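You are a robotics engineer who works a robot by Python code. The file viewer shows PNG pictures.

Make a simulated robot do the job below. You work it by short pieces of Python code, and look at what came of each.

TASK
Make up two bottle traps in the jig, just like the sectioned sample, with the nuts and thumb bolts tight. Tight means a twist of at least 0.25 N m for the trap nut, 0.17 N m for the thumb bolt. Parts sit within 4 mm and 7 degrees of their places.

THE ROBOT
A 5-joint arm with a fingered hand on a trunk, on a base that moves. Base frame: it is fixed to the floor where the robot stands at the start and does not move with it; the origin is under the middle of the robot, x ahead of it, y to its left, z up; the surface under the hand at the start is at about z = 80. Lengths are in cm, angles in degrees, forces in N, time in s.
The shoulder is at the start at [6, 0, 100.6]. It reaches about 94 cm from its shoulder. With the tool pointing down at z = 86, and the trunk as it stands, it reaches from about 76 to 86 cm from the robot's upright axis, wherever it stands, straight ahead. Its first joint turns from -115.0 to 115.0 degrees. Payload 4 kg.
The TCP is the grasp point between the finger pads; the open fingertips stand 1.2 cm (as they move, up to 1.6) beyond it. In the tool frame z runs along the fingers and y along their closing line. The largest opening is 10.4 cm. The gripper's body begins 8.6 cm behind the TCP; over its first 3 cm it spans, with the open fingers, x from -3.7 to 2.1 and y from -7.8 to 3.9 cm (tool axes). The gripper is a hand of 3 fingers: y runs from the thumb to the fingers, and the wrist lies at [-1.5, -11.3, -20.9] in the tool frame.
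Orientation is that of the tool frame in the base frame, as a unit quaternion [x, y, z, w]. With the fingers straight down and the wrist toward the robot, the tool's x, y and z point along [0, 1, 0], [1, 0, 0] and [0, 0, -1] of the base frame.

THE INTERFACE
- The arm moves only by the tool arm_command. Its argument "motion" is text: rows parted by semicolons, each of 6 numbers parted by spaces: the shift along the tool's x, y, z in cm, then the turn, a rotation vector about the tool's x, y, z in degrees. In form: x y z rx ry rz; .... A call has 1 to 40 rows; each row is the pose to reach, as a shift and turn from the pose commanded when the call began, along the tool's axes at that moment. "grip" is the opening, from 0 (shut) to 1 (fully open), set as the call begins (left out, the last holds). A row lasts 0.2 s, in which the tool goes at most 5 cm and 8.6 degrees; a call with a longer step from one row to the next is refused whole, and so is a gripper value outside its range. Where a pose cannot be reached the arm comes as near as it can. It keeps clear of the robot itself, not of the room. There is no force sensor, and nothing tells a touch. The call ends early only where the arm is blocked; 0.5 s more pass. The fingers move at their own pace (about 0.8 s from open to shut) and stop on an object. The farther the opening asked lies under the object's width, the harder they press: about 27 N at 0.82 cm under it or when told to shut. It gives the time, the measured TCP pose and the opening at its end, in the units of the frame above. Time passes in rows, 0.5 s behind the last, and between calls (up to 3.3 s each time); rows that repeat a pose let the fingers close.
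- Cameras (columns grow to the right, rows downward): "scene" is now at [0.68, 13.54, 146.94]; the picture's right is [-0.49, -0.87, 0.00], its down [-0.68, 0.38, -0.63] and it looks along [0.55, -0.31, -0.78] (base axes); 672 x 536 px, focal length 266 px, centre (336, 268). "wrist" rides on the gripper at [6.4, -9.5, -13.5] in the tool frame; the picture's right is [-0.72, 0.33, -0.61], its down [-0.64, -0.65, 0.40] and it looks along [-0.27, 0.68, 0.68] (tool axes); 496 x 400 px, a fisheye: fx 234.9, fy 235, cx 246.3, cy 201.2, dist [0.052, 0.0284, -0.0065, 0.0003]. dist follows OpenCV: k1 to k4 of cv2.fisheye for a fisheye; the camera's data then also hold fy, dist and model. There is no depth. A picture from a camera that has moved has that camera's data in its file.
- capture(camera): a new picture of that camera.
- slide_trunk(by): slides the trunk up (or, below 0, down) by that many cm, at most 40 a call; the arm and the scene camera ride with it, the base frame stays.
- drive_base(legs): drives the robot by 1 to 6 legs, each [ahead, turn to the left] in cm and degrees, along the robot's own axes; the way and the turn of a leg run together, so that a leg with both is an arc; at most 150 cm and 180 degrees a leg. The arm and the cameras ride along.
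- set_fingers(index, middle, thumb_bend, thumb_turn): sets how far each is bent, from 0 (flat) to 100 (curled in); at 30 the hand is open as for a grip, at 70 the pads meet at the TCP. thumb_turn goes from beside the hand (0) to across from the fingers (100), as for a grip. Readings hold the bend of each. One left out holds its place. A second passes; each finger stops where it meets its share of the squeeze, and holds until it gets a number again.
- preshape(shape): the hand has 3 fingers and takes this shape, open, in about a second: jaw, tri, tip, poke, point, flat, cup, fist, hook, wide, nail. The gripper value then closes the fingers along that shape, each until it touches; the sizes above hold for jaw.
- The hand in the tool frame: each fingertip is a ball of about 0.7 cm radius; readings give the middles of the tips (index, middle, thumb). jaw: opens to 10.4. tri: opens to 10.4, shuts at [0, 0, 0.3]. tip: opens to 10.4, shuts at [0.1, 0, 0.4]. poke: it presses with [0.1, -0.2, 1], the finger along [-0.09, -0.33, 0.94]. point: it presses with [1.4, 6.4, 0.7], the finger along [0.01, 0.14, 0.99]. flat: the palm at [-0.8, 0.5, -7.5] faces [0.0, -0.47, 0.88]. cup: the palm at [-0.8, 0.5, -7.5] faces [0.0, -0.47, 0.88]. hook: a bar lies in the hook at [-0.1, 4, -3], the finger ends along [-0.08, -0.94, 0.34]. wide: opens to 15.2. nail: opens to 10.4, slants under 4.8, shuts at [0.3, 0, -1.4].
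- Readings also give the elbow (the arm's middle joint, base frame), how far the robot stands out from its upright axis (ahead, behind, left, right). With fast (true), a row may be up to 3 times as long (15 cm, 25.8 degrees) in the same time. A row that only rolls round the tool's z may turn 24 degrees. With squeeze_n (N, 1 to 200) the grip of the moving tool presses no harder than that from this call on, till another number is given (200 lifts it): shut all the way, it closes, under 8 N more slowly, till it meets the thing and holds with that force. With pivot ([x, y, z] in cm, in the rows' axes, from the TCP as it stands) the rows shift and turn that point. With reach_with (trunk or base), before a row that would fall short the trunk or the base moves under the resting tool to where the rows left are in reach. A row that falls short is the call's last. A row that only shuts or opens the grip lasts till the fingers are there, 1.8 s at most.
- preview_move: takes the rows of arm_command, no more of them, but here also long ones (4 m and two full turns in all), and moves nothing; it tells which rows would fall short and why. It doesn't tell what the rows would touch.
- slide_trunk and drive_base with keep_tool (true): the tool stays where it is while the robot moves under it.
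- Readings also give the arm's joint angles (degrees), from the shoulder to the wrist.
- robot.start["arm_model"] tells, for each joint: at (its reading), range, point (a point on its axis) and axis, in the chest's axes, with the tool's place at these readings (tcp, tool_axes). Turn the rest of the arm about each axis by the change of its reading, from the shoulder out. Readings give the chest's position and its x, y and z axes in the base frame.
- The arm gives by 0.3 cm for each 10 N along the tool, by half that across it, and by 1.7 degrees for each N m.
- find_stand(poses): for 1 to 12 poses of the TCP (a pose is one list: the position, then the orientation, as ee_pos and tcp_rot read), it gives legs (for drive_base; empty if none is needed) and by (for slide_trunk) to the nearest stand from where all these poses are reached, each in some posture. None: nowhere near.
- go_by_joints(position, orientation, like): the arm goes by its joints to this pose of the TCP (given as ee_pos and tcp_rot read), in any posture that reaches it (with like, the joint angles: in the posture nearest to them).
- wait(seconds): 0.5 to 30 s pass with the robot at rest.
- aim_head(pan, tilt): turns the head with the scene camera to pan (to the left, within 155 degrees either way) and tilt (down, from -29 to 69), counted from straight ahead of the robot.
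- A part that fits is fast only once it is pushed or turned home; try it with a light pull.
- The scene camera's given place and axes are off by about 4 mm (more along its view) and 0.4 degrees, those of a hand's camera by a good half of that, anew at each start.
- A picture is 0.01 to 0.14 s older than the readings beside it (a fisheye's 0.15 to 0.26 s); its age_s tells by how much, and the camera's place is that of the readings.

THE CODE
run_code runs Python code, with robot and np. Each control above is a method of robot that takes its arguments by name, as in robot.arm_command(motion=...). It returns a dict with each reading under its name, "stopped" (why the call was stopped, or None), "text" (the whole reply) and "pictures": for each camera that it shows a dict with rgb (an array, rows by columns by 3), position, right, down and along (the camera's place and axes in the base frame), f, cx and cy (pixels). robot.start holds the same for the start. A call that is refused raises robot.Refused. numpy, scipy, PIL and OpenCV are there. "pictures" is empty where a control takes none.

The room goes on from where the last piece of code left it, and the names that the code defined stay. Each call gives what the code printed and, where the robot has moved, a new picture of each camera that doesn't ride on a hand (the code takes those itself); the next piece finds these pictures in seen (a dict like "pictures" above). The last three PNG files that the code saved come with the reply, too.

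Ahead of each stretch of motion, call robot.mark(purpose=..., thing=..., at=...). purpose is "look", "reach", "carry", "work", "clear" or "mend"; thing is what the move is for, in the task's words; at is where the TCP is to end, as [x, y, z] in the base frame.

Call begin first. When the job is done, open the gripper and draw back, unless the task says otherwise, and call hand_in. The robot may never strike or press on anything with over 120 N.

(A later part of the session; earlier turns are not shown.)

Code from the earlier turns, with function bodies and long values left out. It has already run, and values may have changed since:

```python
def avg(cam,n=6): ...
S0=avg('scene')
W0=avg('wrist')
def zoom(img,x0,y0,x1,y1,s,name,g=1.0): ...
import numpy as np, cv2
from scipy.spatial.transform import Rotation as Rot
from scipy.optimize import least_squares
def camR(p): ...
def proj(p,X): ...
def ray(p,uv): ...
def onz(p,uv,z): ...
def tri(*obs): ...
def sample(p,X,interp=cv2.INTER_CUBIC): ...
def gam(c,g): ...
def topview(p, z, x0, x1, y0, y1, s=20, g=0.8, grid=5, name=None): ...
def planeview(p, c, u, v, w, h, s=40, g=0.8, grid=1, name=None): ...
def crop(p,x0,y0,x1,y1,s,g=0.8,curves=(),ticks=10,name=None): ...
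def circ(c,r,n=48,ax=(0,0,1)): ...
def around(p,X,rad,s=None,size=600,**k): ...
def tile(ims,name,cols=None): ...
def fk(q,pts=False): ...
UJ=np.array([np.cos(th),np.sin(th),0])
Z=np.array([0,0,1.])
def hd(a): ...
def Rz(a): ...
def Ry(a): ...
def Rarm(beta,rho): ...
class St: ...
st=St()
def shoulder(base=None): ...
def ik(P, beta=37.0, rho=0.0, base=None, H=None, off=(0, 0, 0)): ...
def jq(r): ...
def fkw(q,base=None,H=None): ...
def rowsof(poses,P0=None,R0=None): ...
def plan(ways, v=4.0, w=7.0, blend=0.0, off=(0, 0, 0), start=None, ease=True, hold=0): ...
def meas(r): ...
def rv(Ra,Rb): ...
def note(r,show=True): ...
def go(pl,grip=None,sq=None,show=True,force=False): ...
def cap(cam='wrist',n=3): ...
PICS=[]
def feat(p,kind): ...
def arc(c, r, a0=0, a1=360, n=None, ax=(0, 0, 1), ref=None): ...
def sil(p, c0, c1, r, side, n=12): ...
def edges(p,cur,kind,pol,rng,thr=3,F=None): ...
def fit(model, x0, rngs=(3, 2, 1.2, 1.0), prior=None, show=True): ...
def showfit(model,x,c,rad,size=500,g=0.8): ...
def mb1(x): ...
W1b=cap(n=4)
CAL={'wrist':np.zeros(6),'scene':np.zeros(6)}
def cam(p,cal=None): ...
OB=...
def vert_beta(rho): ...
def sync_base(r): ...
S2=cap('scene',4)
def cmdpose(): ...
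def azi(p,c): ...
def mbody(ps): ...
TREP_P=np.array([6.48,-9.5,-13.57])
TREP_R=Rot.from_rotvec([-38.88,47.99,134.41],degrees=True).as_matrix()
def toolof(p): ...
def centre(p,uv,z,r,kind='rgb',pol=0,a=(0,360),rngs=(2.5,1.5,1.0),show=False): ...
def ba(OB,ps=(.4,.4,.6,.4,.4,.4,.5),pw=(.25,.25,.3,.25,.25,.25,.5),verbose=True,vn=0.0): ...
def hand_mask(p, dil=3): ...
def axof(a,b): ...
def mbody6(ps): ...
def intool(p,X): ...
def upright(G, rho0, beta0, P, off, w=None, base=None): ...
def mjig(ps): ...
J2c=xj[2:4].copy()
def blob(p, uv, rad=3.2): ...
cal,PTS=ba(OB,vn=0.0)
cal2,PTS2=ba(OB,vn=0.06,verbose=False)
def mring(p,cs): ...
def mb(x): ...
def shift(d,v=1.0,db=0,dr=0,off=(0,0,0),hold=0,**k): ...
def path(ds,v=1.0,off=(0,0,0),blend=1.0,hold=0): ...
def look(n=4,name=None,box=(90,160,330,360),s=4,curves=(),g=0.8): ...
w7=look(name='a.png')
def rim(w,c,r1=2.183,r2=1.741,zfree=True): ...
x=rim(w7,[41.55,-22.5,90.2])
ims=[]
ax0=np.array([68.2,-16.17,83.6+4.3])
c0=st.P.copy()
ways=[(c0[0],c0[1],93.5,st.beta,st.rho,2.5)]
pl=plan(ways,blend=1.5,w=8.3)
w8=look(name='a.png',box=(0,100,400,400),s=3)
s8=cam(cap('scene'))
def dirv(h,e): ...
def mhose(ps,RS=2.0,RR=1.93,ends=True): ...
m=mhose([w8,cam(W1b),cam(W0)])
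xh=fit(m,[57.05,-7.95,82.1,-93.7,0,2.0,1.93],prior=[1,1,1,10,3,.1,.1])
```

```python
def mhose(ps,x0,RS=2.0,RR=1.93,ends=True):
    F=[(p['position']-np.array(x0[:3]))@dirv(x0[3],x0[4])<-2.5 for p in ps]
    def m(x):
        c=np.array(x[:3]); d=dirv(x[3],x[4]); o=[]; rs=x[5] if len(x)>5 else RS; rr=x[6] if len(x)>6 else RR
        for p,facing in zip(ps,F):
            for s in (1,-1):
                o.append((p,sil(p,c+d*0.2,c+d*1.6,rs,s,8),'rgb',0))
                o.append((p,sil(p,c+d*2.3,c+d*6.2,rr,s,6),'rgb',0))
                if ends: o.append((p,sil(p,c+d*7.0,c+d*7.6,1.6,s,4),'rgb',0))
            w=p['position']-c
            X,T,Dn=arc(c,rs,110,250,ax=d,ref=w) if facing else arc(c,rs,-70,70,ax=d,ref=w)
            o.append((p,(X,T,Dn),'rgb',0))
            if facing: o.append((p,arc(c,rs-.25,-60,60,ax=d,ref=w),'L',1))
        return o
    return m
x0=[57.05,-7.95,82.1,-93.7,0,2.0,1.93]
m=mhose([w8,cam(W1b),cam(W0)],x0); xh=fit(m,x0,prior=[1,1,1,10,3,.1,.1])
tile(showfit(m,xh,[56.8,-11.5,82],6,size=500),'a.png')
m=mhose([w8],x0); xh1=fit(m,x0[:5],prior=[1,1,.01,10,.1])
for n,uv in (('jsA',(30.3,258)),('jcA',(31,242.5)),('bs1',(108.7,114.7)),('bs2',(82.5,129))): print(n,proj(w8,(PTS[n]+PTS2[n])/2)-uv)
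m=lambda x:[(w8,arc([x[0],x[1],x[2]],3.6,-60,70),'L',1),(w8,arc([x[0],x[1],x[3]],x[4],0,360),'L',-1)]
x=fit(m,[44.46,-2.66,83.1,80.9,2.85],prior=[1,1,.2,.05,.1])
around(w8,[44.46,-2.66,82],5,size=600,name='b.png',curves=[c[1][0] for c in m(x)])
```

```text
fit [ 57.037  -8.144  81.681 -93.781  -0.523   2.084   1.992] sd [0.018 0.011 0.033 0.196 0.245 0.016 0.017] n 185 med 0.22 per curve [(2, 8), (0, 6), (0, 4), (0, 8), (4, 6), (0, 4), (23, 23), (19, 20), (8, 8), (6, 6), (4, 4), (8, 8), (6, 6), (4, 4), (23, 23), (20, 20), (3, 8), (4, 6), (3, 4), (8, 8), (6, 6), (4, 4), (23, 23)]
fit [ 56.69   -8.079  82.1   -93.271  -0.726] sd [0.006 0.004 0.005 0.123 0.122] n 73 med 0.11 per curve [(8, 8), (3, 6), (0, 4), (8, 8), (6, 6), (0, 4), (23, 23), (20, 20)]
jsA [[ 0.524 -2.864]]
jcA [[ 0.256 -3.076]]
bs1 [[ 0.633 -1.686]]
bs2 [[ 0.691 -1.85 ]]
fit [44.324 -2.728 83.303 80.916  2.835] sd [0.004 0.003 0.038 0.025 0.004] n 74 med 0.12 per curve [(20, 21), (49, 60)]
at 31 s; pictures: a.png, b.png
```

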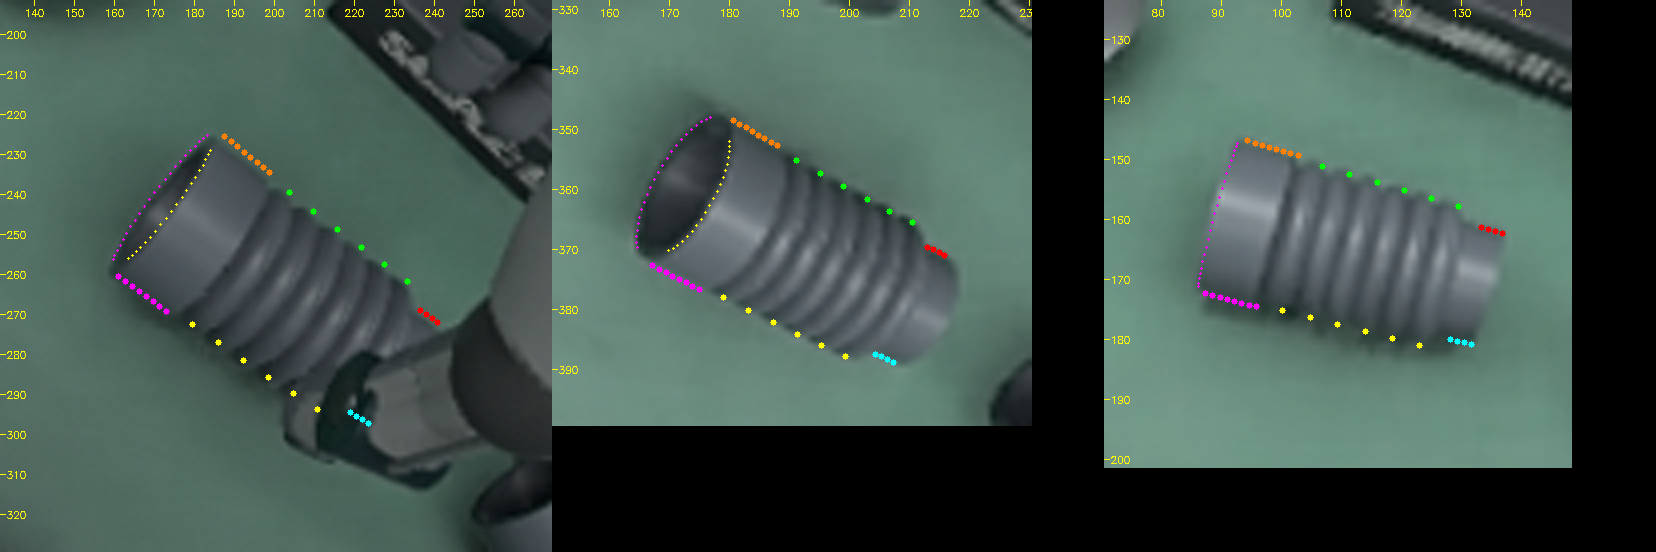

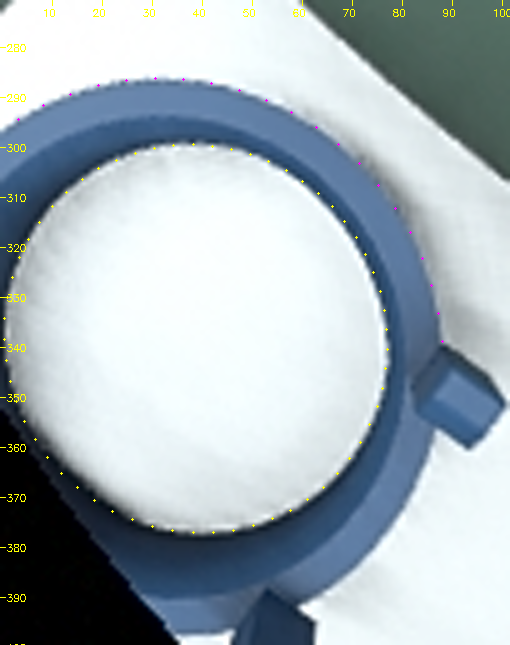

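```python
def stats():
    seen_t=set(); D=[]
    for p in PICS:
        if p.get('model')!='fisheye' or p['r']['t'] in seen_t: continue
        seen_t.add(p['r']['t']); rr=p['r']
        Pc,Rc=toolof(p); Pe,Re=meas(rr); Pf,Rf=fkw(jq(rr),base=p['base'],H=rr['chest position'][2]); Pm,Rm=p['cmd']
        D.append(np.r_[Rm.T@(Pc-Pm),Rm.T@(Pe-Pm),Rm.T@(Pf-Pm),Rm.T@rv(Rm,Rc),Rm.T@rv(Rm,Re),Rm.T@rv(Rm,Rf)])
    return np.array(D)
D=stats(); print(D.round(2))
for o in (0,9):
    c,e,f=D[:,o:o+3],D[:,o+3:o+6],D[:,o+6:o+9]
    print('mean c-e',(c-e).mean(0),'c-f',(c-f).mean(0)); vce,vcf,vef=(c-e).var(0).mean(),(c-f).var(0).mean(),(e-f).var(0).mean()
    print('sd cam,ee,fk',np.sqrt(np.maximum([(vce+vcf-vef)/2,(vce+vef-vcf)/2,(vcf+vef-vce)/2],0)))
W8=w8['raw']
OB['jsA']+=[(W8,(30.3,258))]; OB['jcA']+=[(W8,(31,242.5))]; OB['bs1']+=[(W8,(108.7,114.7))]; OB['bs2']+=[(W8,(82.5,129))]
OB['str1']+=[(W8,centre(W8,(143.5,160),81.7,3.6,'rgb',0)[0])]; OB['c1']+=[(W8,(358,342.7))]; OB['c2']+=[(W8,(354.7,363.5))]
cal,PTS=ba(OB,vn=0.0,verbose=False)
cal2,PTS2=ba(OB,vn=0.08,verbose=True)
```

```text
[[ 0.17 -0.06  0.04  0.11 -0.13 -0.01  0.15 -0.06 -0.02  0.14  0.13 -0.09  0.16  0.16  0.02 -0.01  0.06 -0.05]
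 [-0.    0.07 -0.04  0.09  0.02 -0.07 -0.01 -0.08  0.12  0.12 -0.05 -0.08  0.15 -0.07 -0.14  0.19 -0.    0.01]
 [-0.11 -0.19 -0.01 -0.13 -0.17  0.07 -0.06 -0.2   0.05  0.47  0.05  0.09  0.49 -0.05 -0.02  0.43  0.05  0.03]
 [ 0.09 -0.2   0.03  0.13 -0.08  0.06  0.01 -0.17  0.02  0.42  0.01 -0.21  0.26 -0.04 -0.08  0.33 -0.02 -0.1 ]
 [-0.1   0.02  0.04 -0.09 -0.19 -0.07 -0.01 -0.02 -0.02 -0.36 -0.01  0.06 -0.39  0.06  0.12 -0.29  0.08  0.14]
 [-0.05 -0.09 -0.17 -0.   -0.13 -0.14 -0.02  0.03 -0.08 -0.01 -0.06 -0.02  0.01 -0.06 -0.01 -0.19  0.03  0.07]
 [-0.26 -0.03 -0.24 -0.09  0.02 -0.44 -0.16 -0.03 -0.39 -0.05  0.16  0.01  0.03  0.1  -0.01 -0.11  0.16  0.02]
 [ 0.08 -0.    0.02  0.04  0.04 -0.04  0.15  0.01 -0.    0.24  0.1   0.05  0.08  0.08  0.05  0.19  0.12  0.01]]
mean c-e [-0.029  0.017  0.039] c-f [-0.027  0.004 -0.002]
sd cam,ee,fk [0.051 0.067 0.052]
mean c-e [ 0.025  0.02  -0.015] c-f [ 0.056 -0.018 -0.04 ]
sd cam,ee,fk [0.032 0.063 0.058]
cost 118.57571267948579
scene [ 0.162  0.07  -0.519 -0.038 -0.188 -0.034 -0.284] [0.116 0.162 0.202 0.091 0.065 0.041 0.234]
wrist [ 0.181 -0.244 -0.489 -0.548 -0.233  0.008  0.264] [0.051 0.046 0.074 0.067 0.057 0.035 0.161]
tips [-0.3  1.  -0.2  2.5  0.5  0.2  1.1  0.4  0.4  0.5  1.2 -1.2]
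cost 54.75292986590094
scene [ 0.27  -0.094 -0.519 -0.134 -0.216  0.051 -0.43 ] [0.175 0.206 0.273 0.128 0.115 0.1   0.281]
wrist [ 0.14  -0.123 -0.441 -0.411 -0.089  0.145  0.005] [0.059 0.059 0.138 0.115 0.106 0.087 0.27 ]
jsA [49.11  1.23 80.82] [ 0.1  0.2  0.  -0.1 -0.3 -0.1  0.2  0.   0.  -0.2  0.1  0.2  0.   0.1]
jsB [ 43.76 -35.49  80.89] [ 0.  -0.   0.5  0.2  0.1 -0.1  0.   0.1  0.1  0.2]
jcA [50.12  1.99 80.77] [ 0.  -0.5  0.1  0.3 -0.2  0.2  0.2  0.1 -0.4 -0.  -0.1 -0.1]
bs1 [65.88  5.96 80.33] [ 0.3  0.5 -0.2  0.1  0.1  0.  -0.1 -0.1 -0.4 -0.1  0.  -0. ]
bs2 [62.13  6.52 80.27] [-0.   0.5 -0.   0.   0.4  0.2  0.1 -0.  -0.4  0.2  0.  -0. ]
bs3 [65.73 30.27 80.03] [ 0.1  0.2 -0.  -0.2  0.2 -0.1]
b1 [76.96 -2.26 89.47] [-0.   0.1  0.2 -0.1 -0.1 -0.   0.  -0. ]
str1 [63.19 -1.06 81.74] [-0.  -0.1  0.1 -0.1 -0.4 -0.1  0.1 -0.   0.1 -0.1  0.   0. ]
pipe1 [64.53  9.58 89.59] [ 0.  -0.1 -0.  -0.1 -0.   0.1  0.  -0.1]
boxT [77.48 13.66 89.43] [-0.4 -0.1  0.   0.1 -0.   0. ]
boxB [77.78 13.54 79.85] [-0.2 -0.2  0.2  0.1 -0.3  0.3 -0.2 -0.5]
b2 [ 62.24 -64.58  89.46] [-0.1  0.1 -0.3  0.1 -0.1  0.2  0.2 -0. ]
cup2 [ 85.03 -59.07  84.17] [ 0.1  0.   0.1 -0.1  0.  -0.   0.   0.1 -0.   0. ]
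str2 [ 66.96 -42.9   81.66] [ 0.1 -0.1  0.  -0.2  0.   0.2 -0.   0.1]
black2 [ 31.73 -45.16  81.22] [-0.1  0.  -0.2  0.  -0.  -0.  -0.  -0.1]
blue2 [ 30.54 -53.08  81.24] [-0.1 -0.2 -0.3  0.   0.4  0.2 -0.1  0. ]
red2 [ 29.28 -61.41  81.14] [ 0.1 -0.   0.1  0.1 -0.1 -0. ]
sb [ 68.21 -16.2  102.58] [ 0.1 -0.1 -0.1  0. ]
jcB [ 44.54 -36.56  80.73] [-0.2 -0.3 -0.2  0.1 -0.   0.7 -0.  -0.1]
pipe2 [ 56.15 -47.95  89.6 ] [ 0.   0.   0.  -0.  -0.2 -0. ]
c1 [ 58.59 -44.81  80.21] [-0.   0.1  0.2 -0.3 -0.  -0.2]
c2 [ 54.73 -44.27  80.21] [-0.  -0.1  0.2  0.4  0.1  0. ]
c3 [ 51.41 -67.89  80.28] [ 0.   0.  -0.1  0.1]
bolt2 [ 53.61 -65.75  84.36] [ 0.7  0.  -0.3 -0.2  0.3 -0.  -0.3 -0. ]
r1 [ 35.54 -41.44  80.36] [-0.   0.   0.7 -0.3  0.  -0.1  0.   0.1]
r2 [ 32.1  -65.1   80.15] [-0.1 -0.   0.3 -0.3 -0.  -0. ]
r3 [ 25.79 -64.23  80.22] [-0. -0.  0. -0.]
jsC [ 35.88 -34.39  80.87] [-0.  -0.  -0.1  0.1]
r4 [ 29.11 -40.59  80.17] [-0.  -0.   0.1  0.1 -0.  -0.   0.  -0.1]
cup1 [52.18 19.26 84.22] [ 0.   0.  -0.  -0.   0.   0.1]
black1 [40.33 15.3  81.16] [ 0.1  0.1  0.1 -0.   0.   0.1]
blue1 [41.56 22.05 81.2 ] [-0.  -0.1 -0.  -0.1 -0.  -0. ]
red1 [42.47 28.99 81.43] [-0.1 -0.1 -0.1 -0.1 -0.   0. ]
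c4 [ 55.12 -68.2   80.42] [-0.  0.  0. -0.]
tips [-0.4  0.2 -0.3  1.7  0.6 -0.2  0.9 -0.3  0.2 -0.2  1.3 -1.7]
[[-0.    0.01 -0.04 -0.02 -0.03 -0.  ]
 [ 0.01 -0.03 -0.07  0.    0.01  0.01]
 [ 0.01  0.07 -0.02 -0.03  0.01 -0.1 ]
 [-0.01  0.01  0.02  0.02 -0.03 -0.01]
 [ 0.02 -0.02  0.01 -0.    0.06  0.01]
 [-0.06  0.01 -0.01  0.01 -0.07  0.06]
 [ 0.04 -0.15 -0.    0.06  0.   -0.02]
 [-0.03  0.03  0.03 -0.05  0.02  0.02]
 [-0.05  0.04 -0.01 -0.03 -0.03  0.02]
 [ 0.   -0.03  0.02  0.02  0.    0.  ]]
at 31 s; pictures: none, as the robot has not moved
```

```python
CAL.update(cal2)
lib8=r'''
def fused(raw):
    R=camR(raw)@TREP_R.T; P=np.asarray(raw['position'])-R@TREP_P
    if 'r' not in raw or 'base' not in raw: return P,R
    rr=raw['r']; Pe,Re=meas(rr); Pf,Rf=fkw(jq(rr),base=raw['base'],H=rr['chest position'][2])
    Rm=Rot.from_matrix([R,Re,Rf]).mean(weights=[2,1,1]).as_matrix()
    return 0.38*P+0.28*Pe+0.34*Pf,Rm
def toolof(p): return fused(p.get('raw',p))
def cam(p,cal=None):
    k='wrist' if p.get('model')=='fisheye' else 'scene'; c=(CAL if cal is None else cal)[k]
    raw=p.get('raw',p); q=dict(p); q['raw']=raw
    if k=='wrist':
        if 'fz' not in raw: raw['fz']=fused(raw)
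        P,Rt=raw['fz']; R=Rt@TREP_R; o=P+Rt@TREP_P
    else: R=camR(raw); o=np.asarray(raw['position'])
    R2=R@Rot.from_rotvec(np.radians(c[3:6])).as_matrix()
    q['position']=o+R@c[:3]; q['right'],q['down'],q['along']=R2.T
    q['f']=raw['f']*(1+c[6]/100)
    if 'fy' in raw: q['fy']=raw['fy']*(1+c[6]/100)
    return q
def level(P,yh,off=(0,0,0),x0=(37,0)):
    # beta, rho that put the closing line level at the heading yh
    def f(y):
        k=ik(P,y[0],y[1],off=off); return k['R'][:,1]-hd(yh)
    return least_squares(f,x0).x
'''
open('lib8.py','w').write(lib8); exec(lib8)
cal2,PTS2=ba(OB,vn=0.05,verbose=False); CAL.update(cal2); PTS=PTS2
w8=cam(W8); w8['mask']=hand_mask(w8)
m=mhose([w8],x0); xh1=fit(m,x0[:5],prior=[1,1,.01,10,.1])
g=np.array(xh1[:3])+hd(xh1[3])*3.9; OFFH=(0,0,0.38)
b,rho=level(g,xh1[3]+90,OFFH); print(g,b,rho)
go(plan([(g[0],g[1],85,b,rho,2.5),(g[0],g[1],82.15,b,rho,1.5)],off=OFFH,blend=1))
go(shift((0,0,0)),grip=0,sq=27)
w9=look(name='a.png')
```

```text
cost 58.733412475176664
scene [ 0.251 -0.12  -0.485 -0.145 -0.212  0.062 -0.386] [0.151 0.191 0.247 0.115 0.095 0.078 0.257]
wrist [ 0.139 -0.125 -0.433 -0.409 -0.085  0.147  0.101] [0.055 0.054 0.12  0.094 0.088 0.068 0.245]
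tips [-0.4  0.3 -0.3  1.8  0.6 -0.1  0.9 -0.3  0.2 -0.2  1.2 -1.6]
[[-0.01  0.01 -0.02 -0.02 -0.02 -0.  ]
 [ 0.01 -0.03 -0.08  0.    0.    0.02]
 [ 0.    0.09 -0.02 -0.02 -0.   -0.08]
 [-0.01 -0.    0.01  0.02 -0.02 -0.  ]
 [ 0.02 -0.01  0.01 -0.    0.05  0.01]
 [-0.06  0.02  0.02  0.01 -0.04  0.02]
 [ 0.03 -0.12  0.01  0.03  0.01 -0.  ]
 [ 0.01  0.    0.03 -0.01  0.03  0.01]
 [-0.04  0.02 -0.02 -0.02 -0.02  0.01]
 [ 0.   -0.02  0.01  0.01  0.    0.  ]]
fit [ 56.762  -8.089  82.099 -93.333  -0.735] sd [0.006 0.003 0.005 0.113 0.114] n 73 med 0.1 per curve [(8, 8), (3, 6), (0, 4), (8, 8), (6, 6), (0, 4), (23, 23), (20, 20)]
[ 56.535 -11.983  82.099] 37.00707918100727 -1.2990794199449234
t 32.5 stopped None ee [56.52, -11.9, 82.48] err [-0.02  0.08 -0.05] rot err [ 0.  -0.1  0.1] w 6.71 bend [44.0, 44.0, 44.0, 99.0] q [-46.7  39.1 125.4 -21.5  -1.3] H 112.63
t 34.2 stopped None ee [56.53, -11.9, 82.48] err [-0.01  0.08 -0.05] rot err [ 0.  -0.1  0.1] w 3.52 bend [58.0, 58.0, 55.0, 100.0] q [-46.7  39.1 125.4 -21.5  -1.3] H 112.63
tool [ 56.55 -11.98  82.46] minus cmd [ 0.01 -0.01 -0.07] [0.02 0.02 0.09] tips [[0.57, 2.32, 0.4], [-1.08, 2.34, 0.4], [-0.02, -2.6, 0.28]]
at 34 s; pictures: scene, a.png
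```

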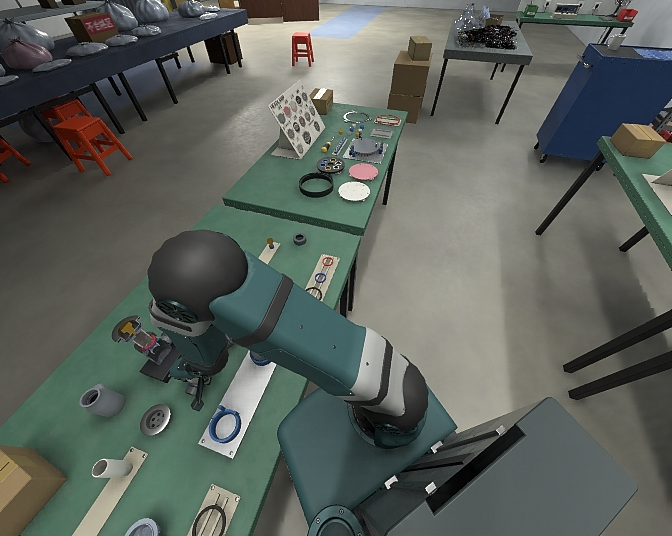

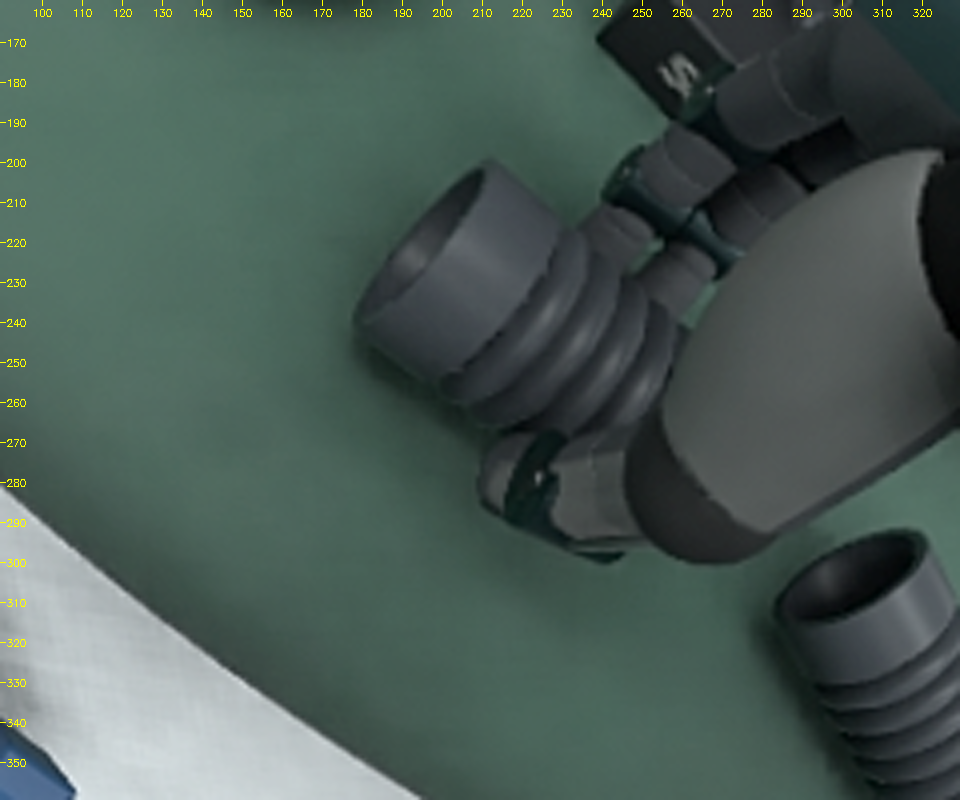

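```python
x0=[56.76,-8.09,82.1,-93.3,0]
m=mhose([w9],x0,ends=False); xh=fit(m,x0,prior=[1,1,.03,10,1])
Pt,Rt=toolof(w9); GH=dict(c=intool(w9,xh[:3]),d=Rt.T@dirv(xh[3],xh[4])); print(GH)
a=showfit(m,xh,[56.8,-11.5,82],6,size=600)
w7=cam(w7); w7['mask']=hand_mask(w7)
def mb7(x):
    c=np.array(x[:3]); o=[]; h=hd(x[3]); a=c-Z*x[4]; p=w7
    o.append((p,arc(c,2.183),'L',-1)); o.append((p,arc(c,1.741),'L',1))
    o.append((p,sil(p,c-Z*6.5,c-Z*4.5,2.78,1),'rgb',0)); o.append((p,sil(p,c-Z*3.6,c-Z*2.7,2.78,-1),'rgb',0))
    for s in (1,-1): o.append((p,sil(p,a+h*3.9,a+h*4.8,1.585,s),'rgb',0))
    o.append((p,arc(a+h*x[5],1.585,120,240,ax=h,ref=p['position']-a),'rgb',0))
    return o
xb=fit(mb7,[41.6,-22.5,90.35,-96.6,5.05,5.05],prior=[1,1,.05,10,.1,.3])
tile(a+showfit(mb7,xb,[41.6,-23.5,87],6,size=600),'a.png')
def aim(G,P,d,x0=(0,-25)):
    f=lambda y: ik(P,y[0],y[1],off=G['c'])['R']@G['d']-d
    s=least_squares(f,x0); return s.x,s.cost
OUT2=np.array([xb[0],xb[1],xb[2]-xb[4]]); DO2=hd(xb[3])
for L in (6.3,5.1,3.75): print(L,aim(GH,OUT2+DO2*L,DO2))
```

```text
fit [ 56.372  -8.15   82.198 -94.198  -1.015] sd [0.021 0.008 0.031 0.166 0.135] n 67 med 0.14 per curve [(8, 8), (1, 6), (7, 8), (3, 6), (23, 23), (20, 20)]
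{'c': array([ 3.82 , -0.39 ,  0.214]), 'd': array([-0.999, -0.017,  0.031])}
fit [ 41.686 -22.568  90.593 -96.976   5.095   4.889] sd [0.023 0.022 0.034 0.367 0.05  0.016] n 124 med 0.18 per curve [(29, 60), (31, 60), (3, 12), (12, 12), (11, 12), (12, 12), (20, 20)]
6.3 (array([  1.843, -28.987]), np.float64(1.3545689808878587e-23))
5.1 (array([  1.936, -27.585]), np.float64(2.1844392223710695e-24))
3.75 (array([  2.057, -25.967]), np.float64(1.0508695594330887e-13))
at 34 s; pictures: a.png
```

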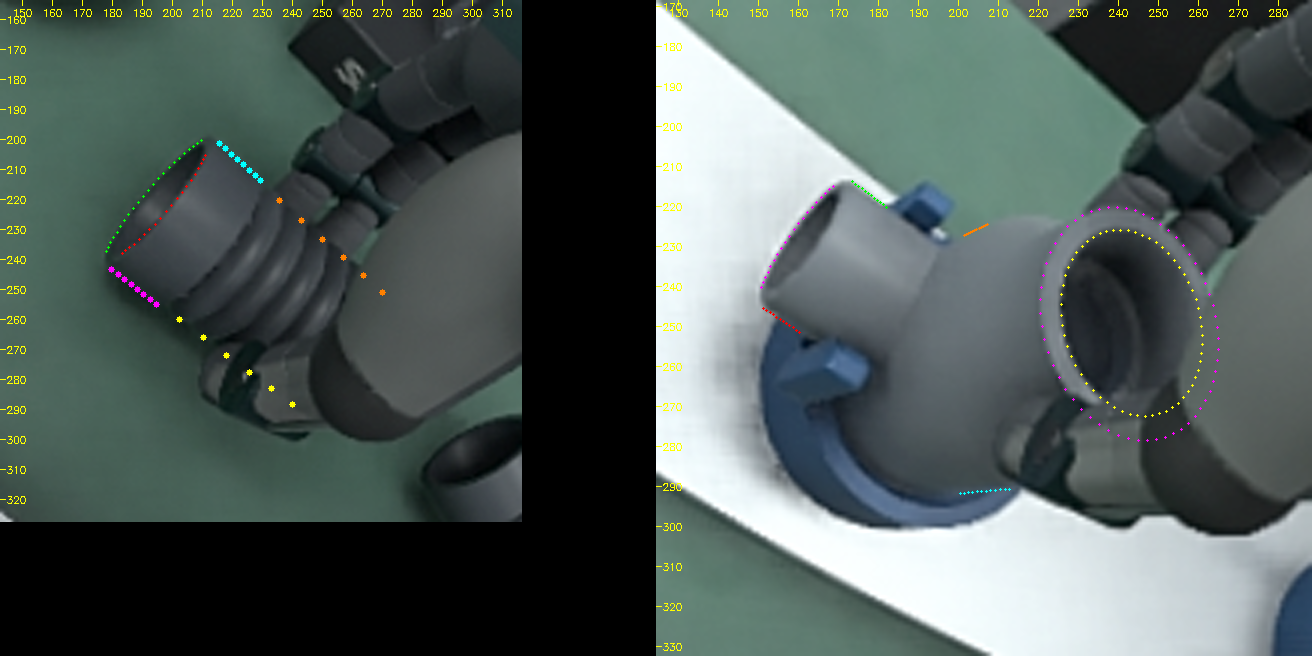

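```python
x0=[56.6,-8.15,81.95,-93.8,0,2.04,1.95]
m=mhose([w9],x0,ends=False); xh=fit(m,x0,prior=[1,1,.001,10,.3,.1,.1])
GH=dict(c=intool(w9,xh[:3]),d=Rt.T@dirv(xh[3],xh[4])); print(GH)
OUT2=np.array([41.6,-22.5,85.2]); DO2=hd(-97)
pre=OUT2+DO2*6.1; (b,rho),_=aim(GH,pre,DO2); print(b,rho)
robot.mark(purpose='carry',thing='outlet hose',at=list((OUT2+DO2*7.6).round(1)))
c0=st.P+st.R@GH['c']
pl=plan([(c0[0],c0[1],87.5,st.beta,st.rho,3),(50.5,-24,89.5,18,rho*0.6,4),(pre[0]+2,pre[1]-1.2,88,b,rho,3),(*(pre+DO2*0.5),b,rho,1.5),(*pre,b,rho,1)],off=GH['c'],blend=3)
for k in pl: print((k['P']+k['R']@GH['c']).round(1),(k['P']+k['R']@[0,2.4,0.4]).round(1),k['q'].round(0),k['ok'])
go(pl)
w10=look(name='a.png',box=(60,120,340,360)); s10=cam(cap('scene'))
around(s10,pre,10,size=700,name='b.png')
```

```text
fit [ 56.527  -8.208  81.95  -93.922  -0.826   2.038   2.025] sd [0.005 0.003 0.001 0.155 0.106 0.004 0.012] n 69 med 0.11 per curve [(8, 8), (1, 6), (7, 8), (3, 6), (23, 23), (20, 20)]
{'c': array([ 3.774, -0.232,  0.462]), 'd': array([-1.   , -0.012,  0.028])}
1.894840122341929 -28.370274931233986
[56.5 -8.2 82.8] [ 58.9 -12.1  82.9] [-47.  38. 126. -21.  -1.] True
[56.5 -8.2 85. ] [ 58.9 -12.1  85.1] [-47.  34. 127. -18.  -1.] True
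[55.9 -9.7 87.5] [ 58.3 -13.7  87.6] [-45.  29. 127. -11.  -3.] True
[ 54.6 -13.3  88.1] [ 56.9 -17.3  88.1] [-41.  28. 126.  -4.  -6.] True
[ 53.2 -16.9  88.6] [ 55.4 -21.   88.5] [-36.  27. 124.   3. -10.] True
[ 51.8 -20.6  89.1] [ 53.9 -24.6  88.8] [-32.  27. 121.  10. -14.] True
[ 50.1 -23.8  89.3] [ 52.1 -27.9  88.8] [-28.  28. 117.  17. -17.] True
[ 47.9 -26.   89. ] [ 49.9 -30.   88.2] [-24.  30. 115.  23. -21.] True
[ 45.6 -27.7  88.5] [ 47.5 -31.8  87.5] [-21.  31. 114.  28. -24.] True
[ 43.5 -29.1  87.9] [ 45.3 -33.1  86.6] [-18.  33. 112.  31. -27.] True
[ 42.1 -29.5  86.9] [ 43.8 -33.5  85.5] [-17.  34. 113.  31. -28.] True
[ 41.2 -29.2  85.8] [ 43.  -33.2  84.4] [-17.  35. 114.  29. -28.] True
[ 40.8 -28.8  85.2] [ 42.6 -32.8  83.8] [-17.  35. 115.  27. -28.] True
[ 40.9 -28.6  85.2] [ 42.7 -32.5  83.8] [-17.  35. 116.  27. -28.] True
t 37.5 stopped None ee [40.83, -32.41, 85.59] err [-0.12 -0.06  0.09] rot err [0.  0.1 0.1] w 2.97 bend [58.0, 58.0, 56.0, 100.0] q [-17.2  34.9 115.8  27.5 -28.4] H 112.63
tool [ 40.88 -32.28  85.58] minus cmd [-0.06  0.07  0.07] [0.02 0.14 0.11] tips [[0.63, 2.24, 0.41], [-1.24, 2.3, 0.37], [-0.09, -2.61, 0.22]]
at 37 s; pictures: scene, a.png, b.png
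```

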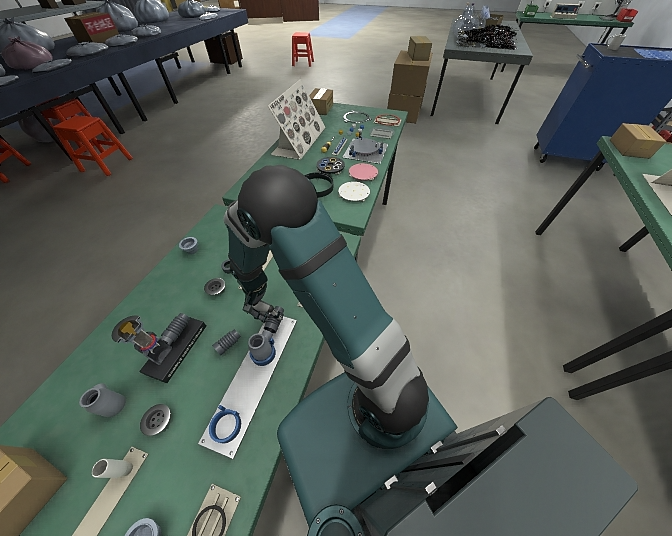

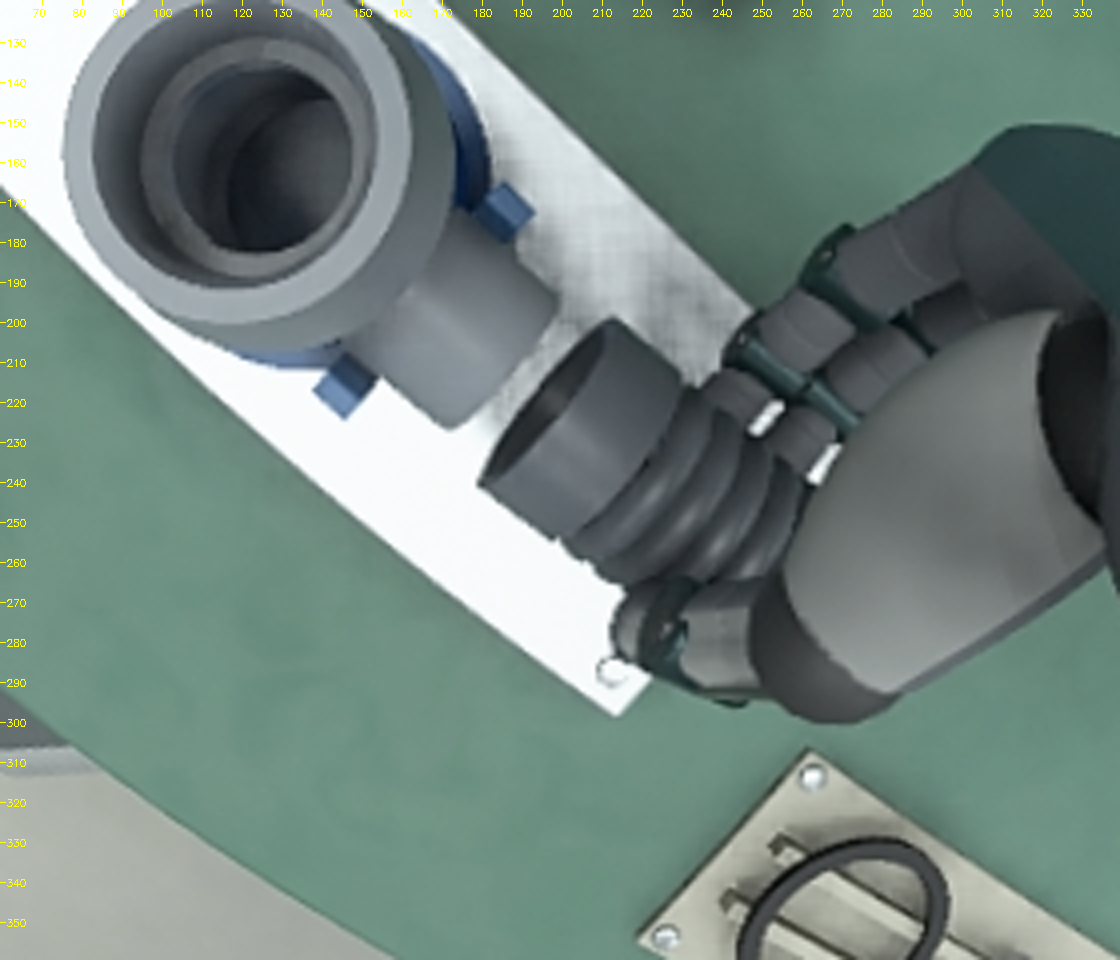

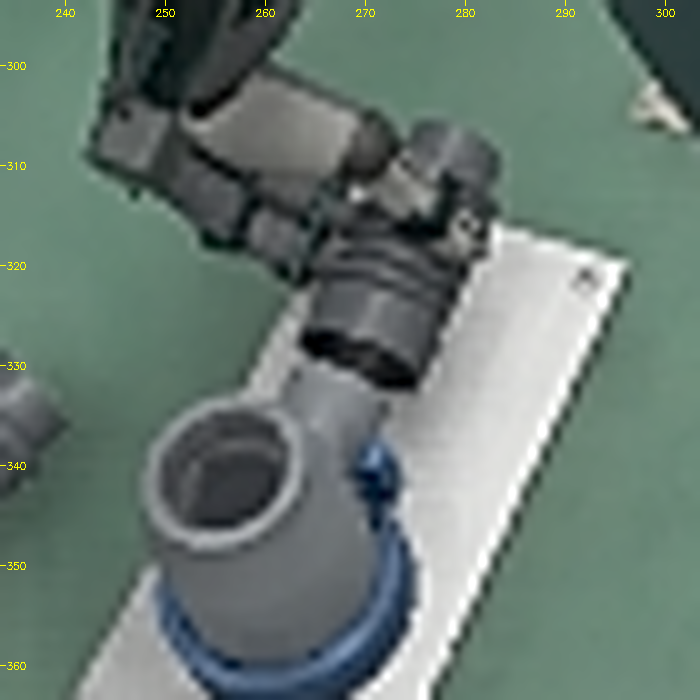

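```python
def mb10(ps):
    def m(x):
        c=np.array(x[:3]); o=[]; h=hd(x[3]); a=c-Z*x[4]
        for p in ps:
            o.append((p,arc(c,x[6]),'rgb',0)); o.append((p,arc(c,x[7]),'L',1))
            if p.get('model'):
                for s in (1,-1): o.append((p,sil(p,a+h*3.9,a+h*4.7,x[8],s),'rgb',0))
                o.append((p,arc(a+h*x[5],x[8],-70,70,ax=h,ref=p['position']-a),'L',0))
        return o
    return m
m=mb10([w10,s10]); xb=fit(m,[41.6,-22.5,90.3,-97,5.1,4.9,2.19,1.74,1.59],prior=[1,1,.3,10,.01,.3,.05,.05,.1])
ims=showfit(m,xb,[41.3,-25,87],6,size=600)
Pt,Rt=toolof(w10); c=Pt+Rt@GH['c']; d=Rt@GH['d']; print('predicted',c,d)
x0=[*c,np.degrees(np.arctan2(d[1],d[0])),np.degrees(np.arcsin(d[2]))]
m=mhose([w10],x0,RS=2.038,RR=2.0,ends=False); xh=fit(m,x0,prior=[1,1,1,10,3])
ims+=showfit(m,xh,xh[:3],5,size=600)
m=mhose([w10,s10],x0,RS=2.038,RR=2.0,ends=False); xh2=fit(m,x0,prior=[1,1,1,10,3])
ims+=showfit(m,xh2,xh[:3],5,size=600)[1:]
tile(ims,'a.png',2)
O=np.array([xb[0],xb[1],xb[2]-xb[4]]); D=hd(xb[3]); N=np.cross(Z,D)
for x in (xh,xh2): e=np.array(x[:3])-O; print('along',e@D,'side',e@N,'up',e[2])
```

```text
fit [ 41.55  -22.529  90.52  -96.808   5.1     5.007   2.209   1.802   1.594] sd [0.001 0.003 0.011 0.039 0.005 0.005 0.002 0.002 0.003] n 288 med 0.11 per curve [(58, 60), (60, 60), (12, 12), (11, 12), (22, 23), (56, 60), (60, 60)]
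predicted [ 40.784 -28.484  85.276] [-0.12  -0.993 -0.   ]
fit [ 40.825 -28.582  85.12  -95.176   0.216] sd [0.004 0.005 0.027 0.096 0.084] n 69 med 0.1 per curve [(8, 8), (1, 6), (8, 8), (4, 6), (23, 23), (20, 20)]
fit [ 40.833 -28.573  85.155 -95.297   0.346] sd [0.008 0.008 0.04  0.188 0.154] n 136 med 0.19 per curve [(8, 8), (1, 6), (8, 8), (4, 6), (23, 23), (20, 20), (8, 8), (6, 6), (6, 8), (4, 6), (23, 23), (20, 20)]
along 6.095535860510279 side -0.0021727934292298796 up -0.30038388083902134
along 6.086278630073547 side 0.004070841730513409 up -0.2655273330219501
at 37 s; pictures: a.png
```

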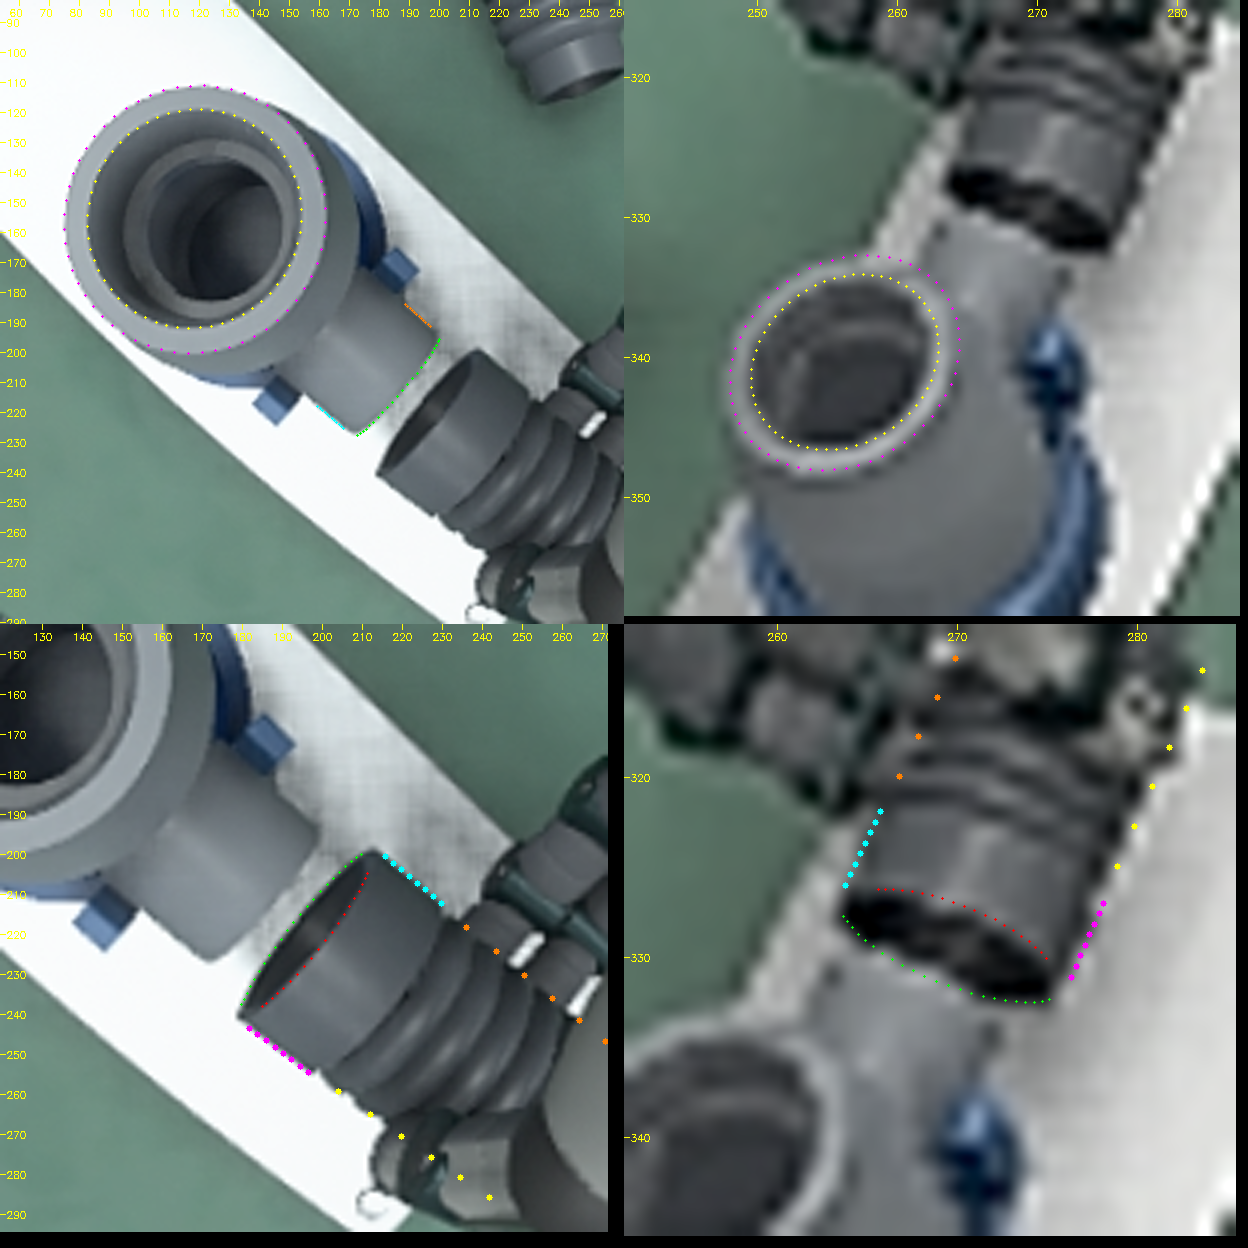

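```python
Pt,Rt=toolof(w10)
hm=np.array([40.83,-28.58,85.2]); GH=dict(c=st.R.T@(hm-st.P),d=st.R.T@dirv(-95.6,0.2))   # in the commanded frame
OUT2=np.array([41.55,-22.53,85.32]); DO2=hd(-96.8)
def hose_to(Ls,v=0.5,dz=0,side=0):
    ways=[]
    for L in Ls:
        P=OUT2+DO2*L+[0,0,dz]+side*np.cross(Z,DO2); (b,rho),_=aim(GH,P,DO2,x0=(st.beta,st.rho)); ways.append((*P,b,rho))
    return plan(ways,off=GH['c'],v=v,blend=0.2)
robot.mark(purpose='work',thing='outlet hose',at=list((OUT2+DO2*7.5).round(1)))
go(hose_to([5.6,4.45]))
w11=look(name='a.png',box=(60,120,340,360)); s11=cam(cap('scene'))
around(s11,OUT2+DO2*5,10,size=700,name='b.png')
```

```text
t 38.9 stopped None ee [41.02, -30.65, 85.65] err [-0.04  0.07  0.04] rot err [-0.  -0.1  0.2] w 2.96 bend [59.0, 58.0, 58.0, 100.0] q [-19.   34.2 117.3  26.7 -25.4] H 112.63
tool [ 41.03 -30.63  85.54] minus cmd [-0.03  0.09 -0.06] [-0.05 -0.05  0.16] tips [[0.63, 2.24, 0.41], [-1.13, 2.31, 0.32], [-0.09, -2.61, 0.22]]
at 39 s; pictures: scene, a.png, b.png
```

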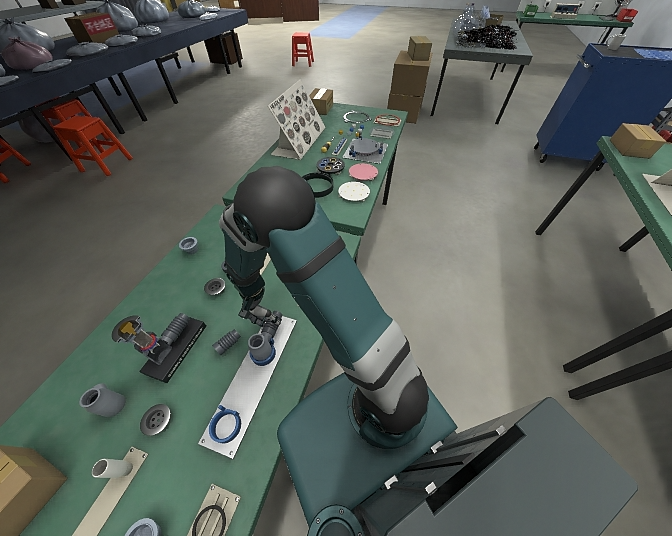

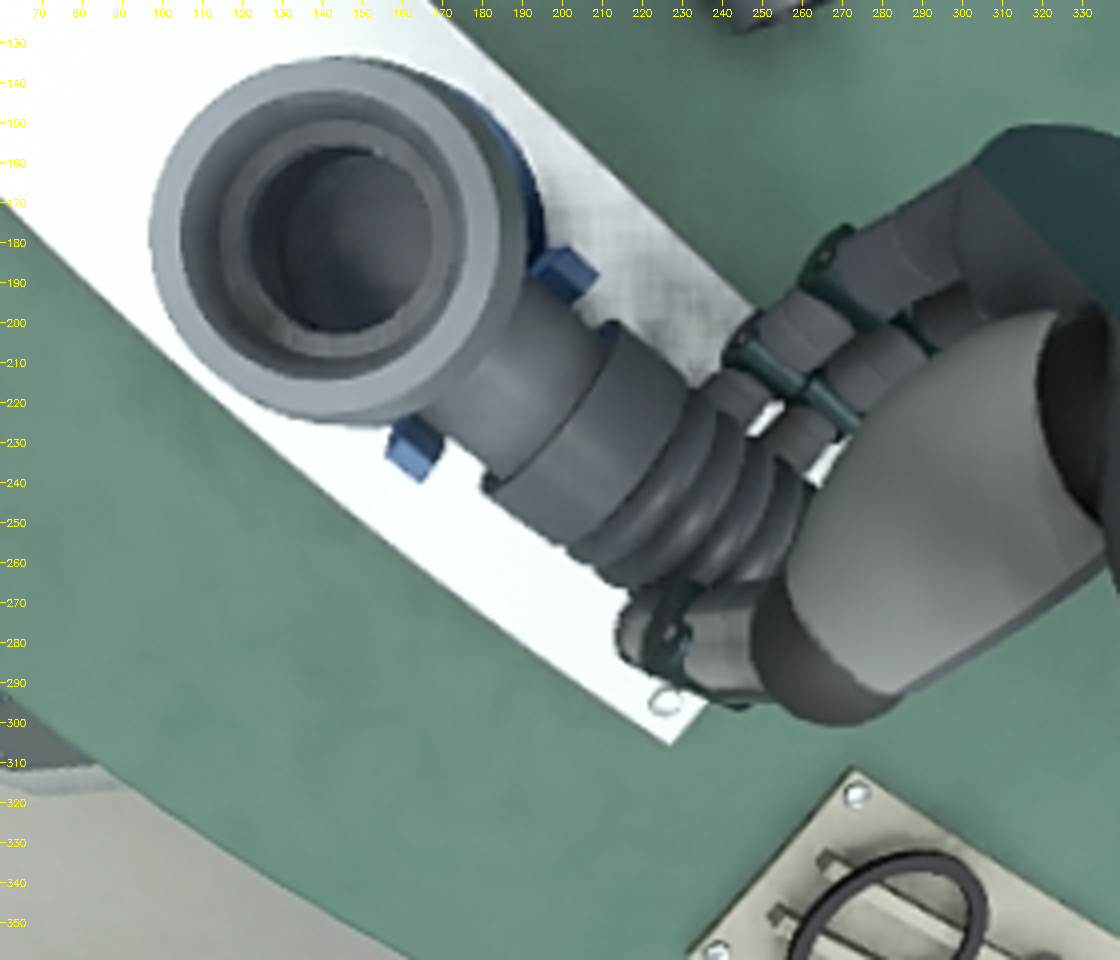

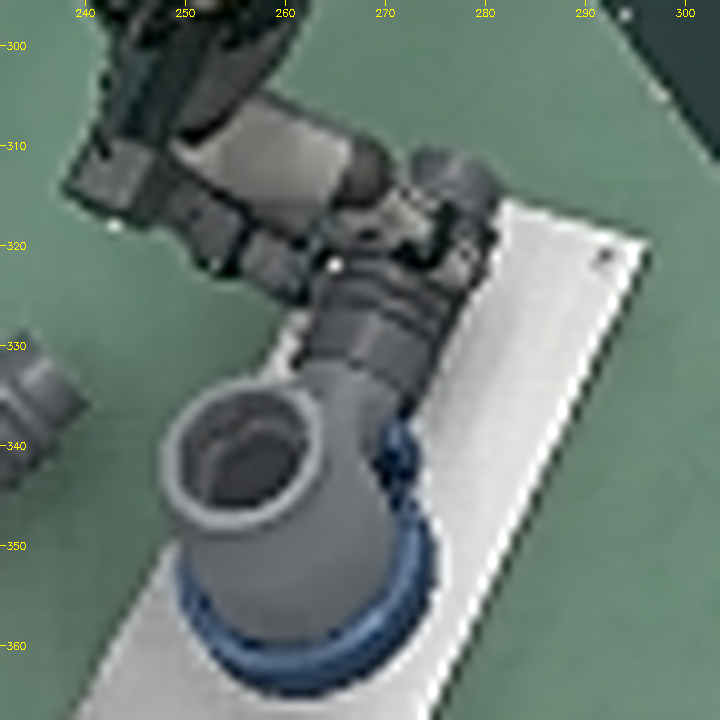

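```python
def hosegap(w,name=None):
    xb=fit(lambda x:[(w,arc(x[:3],2.209),'rgb',0),(w,arc(x[:3],1.802),'L',1)],[OUT2[0],OUT2[1],90.5],rngs=(6,3,2,1))
    Pt,Rt=toolof(w); c=Pt+Rt@GH['c']
    def m(x):
        c=np.array([x[0],x[1],OUT2[2]]); d=hd(x[2]); ref=w['position']-c
        return [(w,sil(w,c+d*.2,c+d*1.6,2.038,s,8),'rgb',0) for s in (1,-1)]+[(w,arc(c,2.038,-60,60,ax=d,ref=ref),'L',1),(w,arc(c+d*x[3],2.038,-60,60,ax=d,ref=ref),'rgb',0)]
    x=fit(m,[c[0],c[1],np.degrees(np.arctan2(DO2[1],DO2[0])),1.8],rngs=(5,3,2,1),prior=[1,1,5,.05])
    e=np.r_[x[:2]-xb[:2],0]; print('mouth from axis',e@DO2,'side',e@np.cross(Z,DO2),'in tool',intool(w,[x[0],x[1],OUT2[2]]))
    if name: around(w,OUT2+DO2*3,6,size=800,name=name,curves=[k[1][0] for k in m(x)]+[circ(xb[:3],2.209)])
hosegap(w11)
go(hose_to([3.4],v=0.35))
w12=look(); hosegap(w12,'a.png')
```

```text
fit [ 41.567 -22.481  90.431] sd [0.001 0.001 0.005] n 116 med 0.1 per curve [(56, 60), (60, 60)]
fit [ 41.023 -26.995 -96.005   1.58 ] sd [0.007 0.007 0.266 0.009] n 60 med 0.18 per curve [(8, 8), (8, 8), (20, 20), (20, 20)]
mouth from axis 4.5463313082568915 side -0.005425878753303113 in tool [ 3.615 -0.244  0.391]
t 40.4 stopped None ee [41.17, -29.8, 85.7] err [-0.02 -0.12  0.09] rot err [-0.1 -0.2  0.1] w 2.96 bend [59.0, 58.0, 58.0, 100.0] q [-20.2  33.6 118.2  26.3 -24.2] H 112.65
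tool [ 41.16 -29.77  85.72] minus cmd [-0.03 -0.09  0.11] [-0.06 -0.14  0.07] tips [[0.63, 2.24, 0.41], [-1.1, 2.17, 0.47], [-0.07, -2.63, 0.32]]
fit [ 41.59  -22.539  90.452] sd [0.001 0.001 0.006] n 114 med 0.11 per curve [(54, 60), (60, 60)]
fit [ 41.151 -26.139 -96.92    1.604] sd [0.003 0.003 0.13  0.005] n 59 med 0.1 per curve [(8, 8), (8, 8), (20, 20), (19, 20)]
mouth from axis 3.6264647090318247 side -0.009033611500618913 in tool [ 3.615 -0.143  0.537]
at 40 s; pictures: scene, a.png
```

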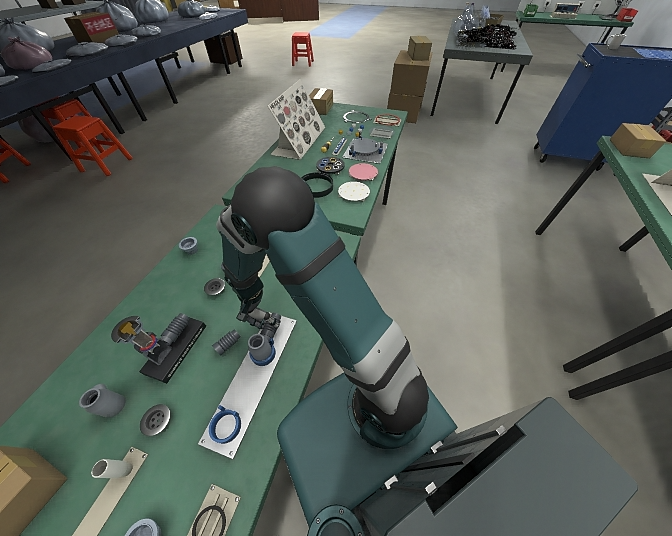

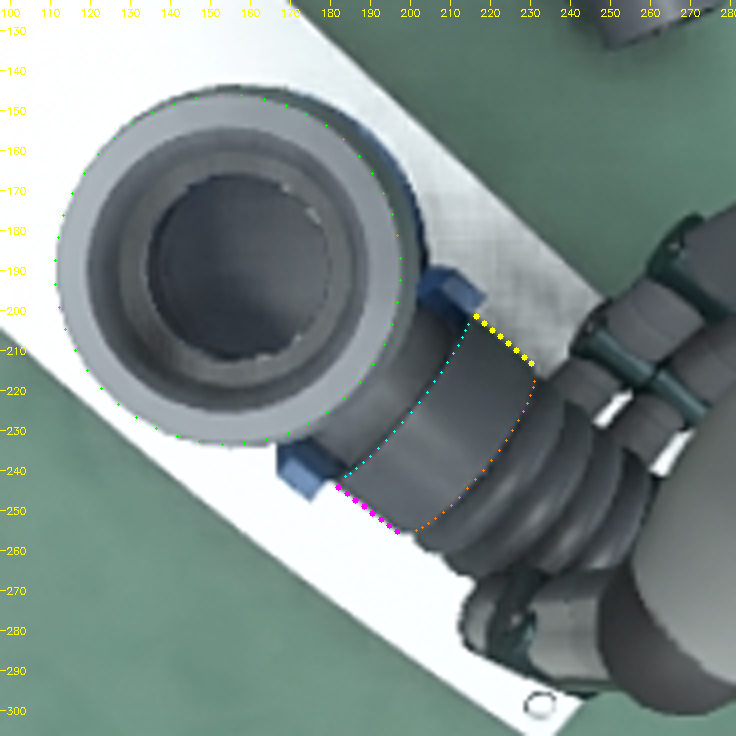

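```python
go(hose_to([3.95],v=0.3))
w13=look(); hosegap(w13,'a.png')
```

```text
t 41.5 stopped None ee [41.13, -30.1, 85.73] err [0.01 0.13 0.12] rot err [-0.  -0.   0.2] w 2.98 bend [59.0, 58.0, 55.0, 100.0] q [-19.6  33.9 117.7  26.7 -24.8] H 112.62
tool [ 41.15 -30.05  85.66] minus cmd [0.03 0.17 0.05] [-0.01  0.03  0.18] tips [[0.63, 2.24, 0.41], [-0.97, 2.23, 0.41], [-0.03, -2.69, 0.3]]
fit [ 41.672 -22.771  90.519] sd [0.001 0.002 0.006] n 115 med 0.12 per curve [(55, 60), (60, 60)]
fit [ 41.199 -26.308 -97.734   1.599] sd [0.003 0.003 0.12  0.004] n 60 med 0.1 per curve [(8, 8), (8, 8), (20, 20), (20, 20)]
mouth from axis 3.5686815677980293 side -0.0506754863066229 in tool [ 3.73  -0.136  0.46 ]
at 41 s; pictures: scene, a.png
```

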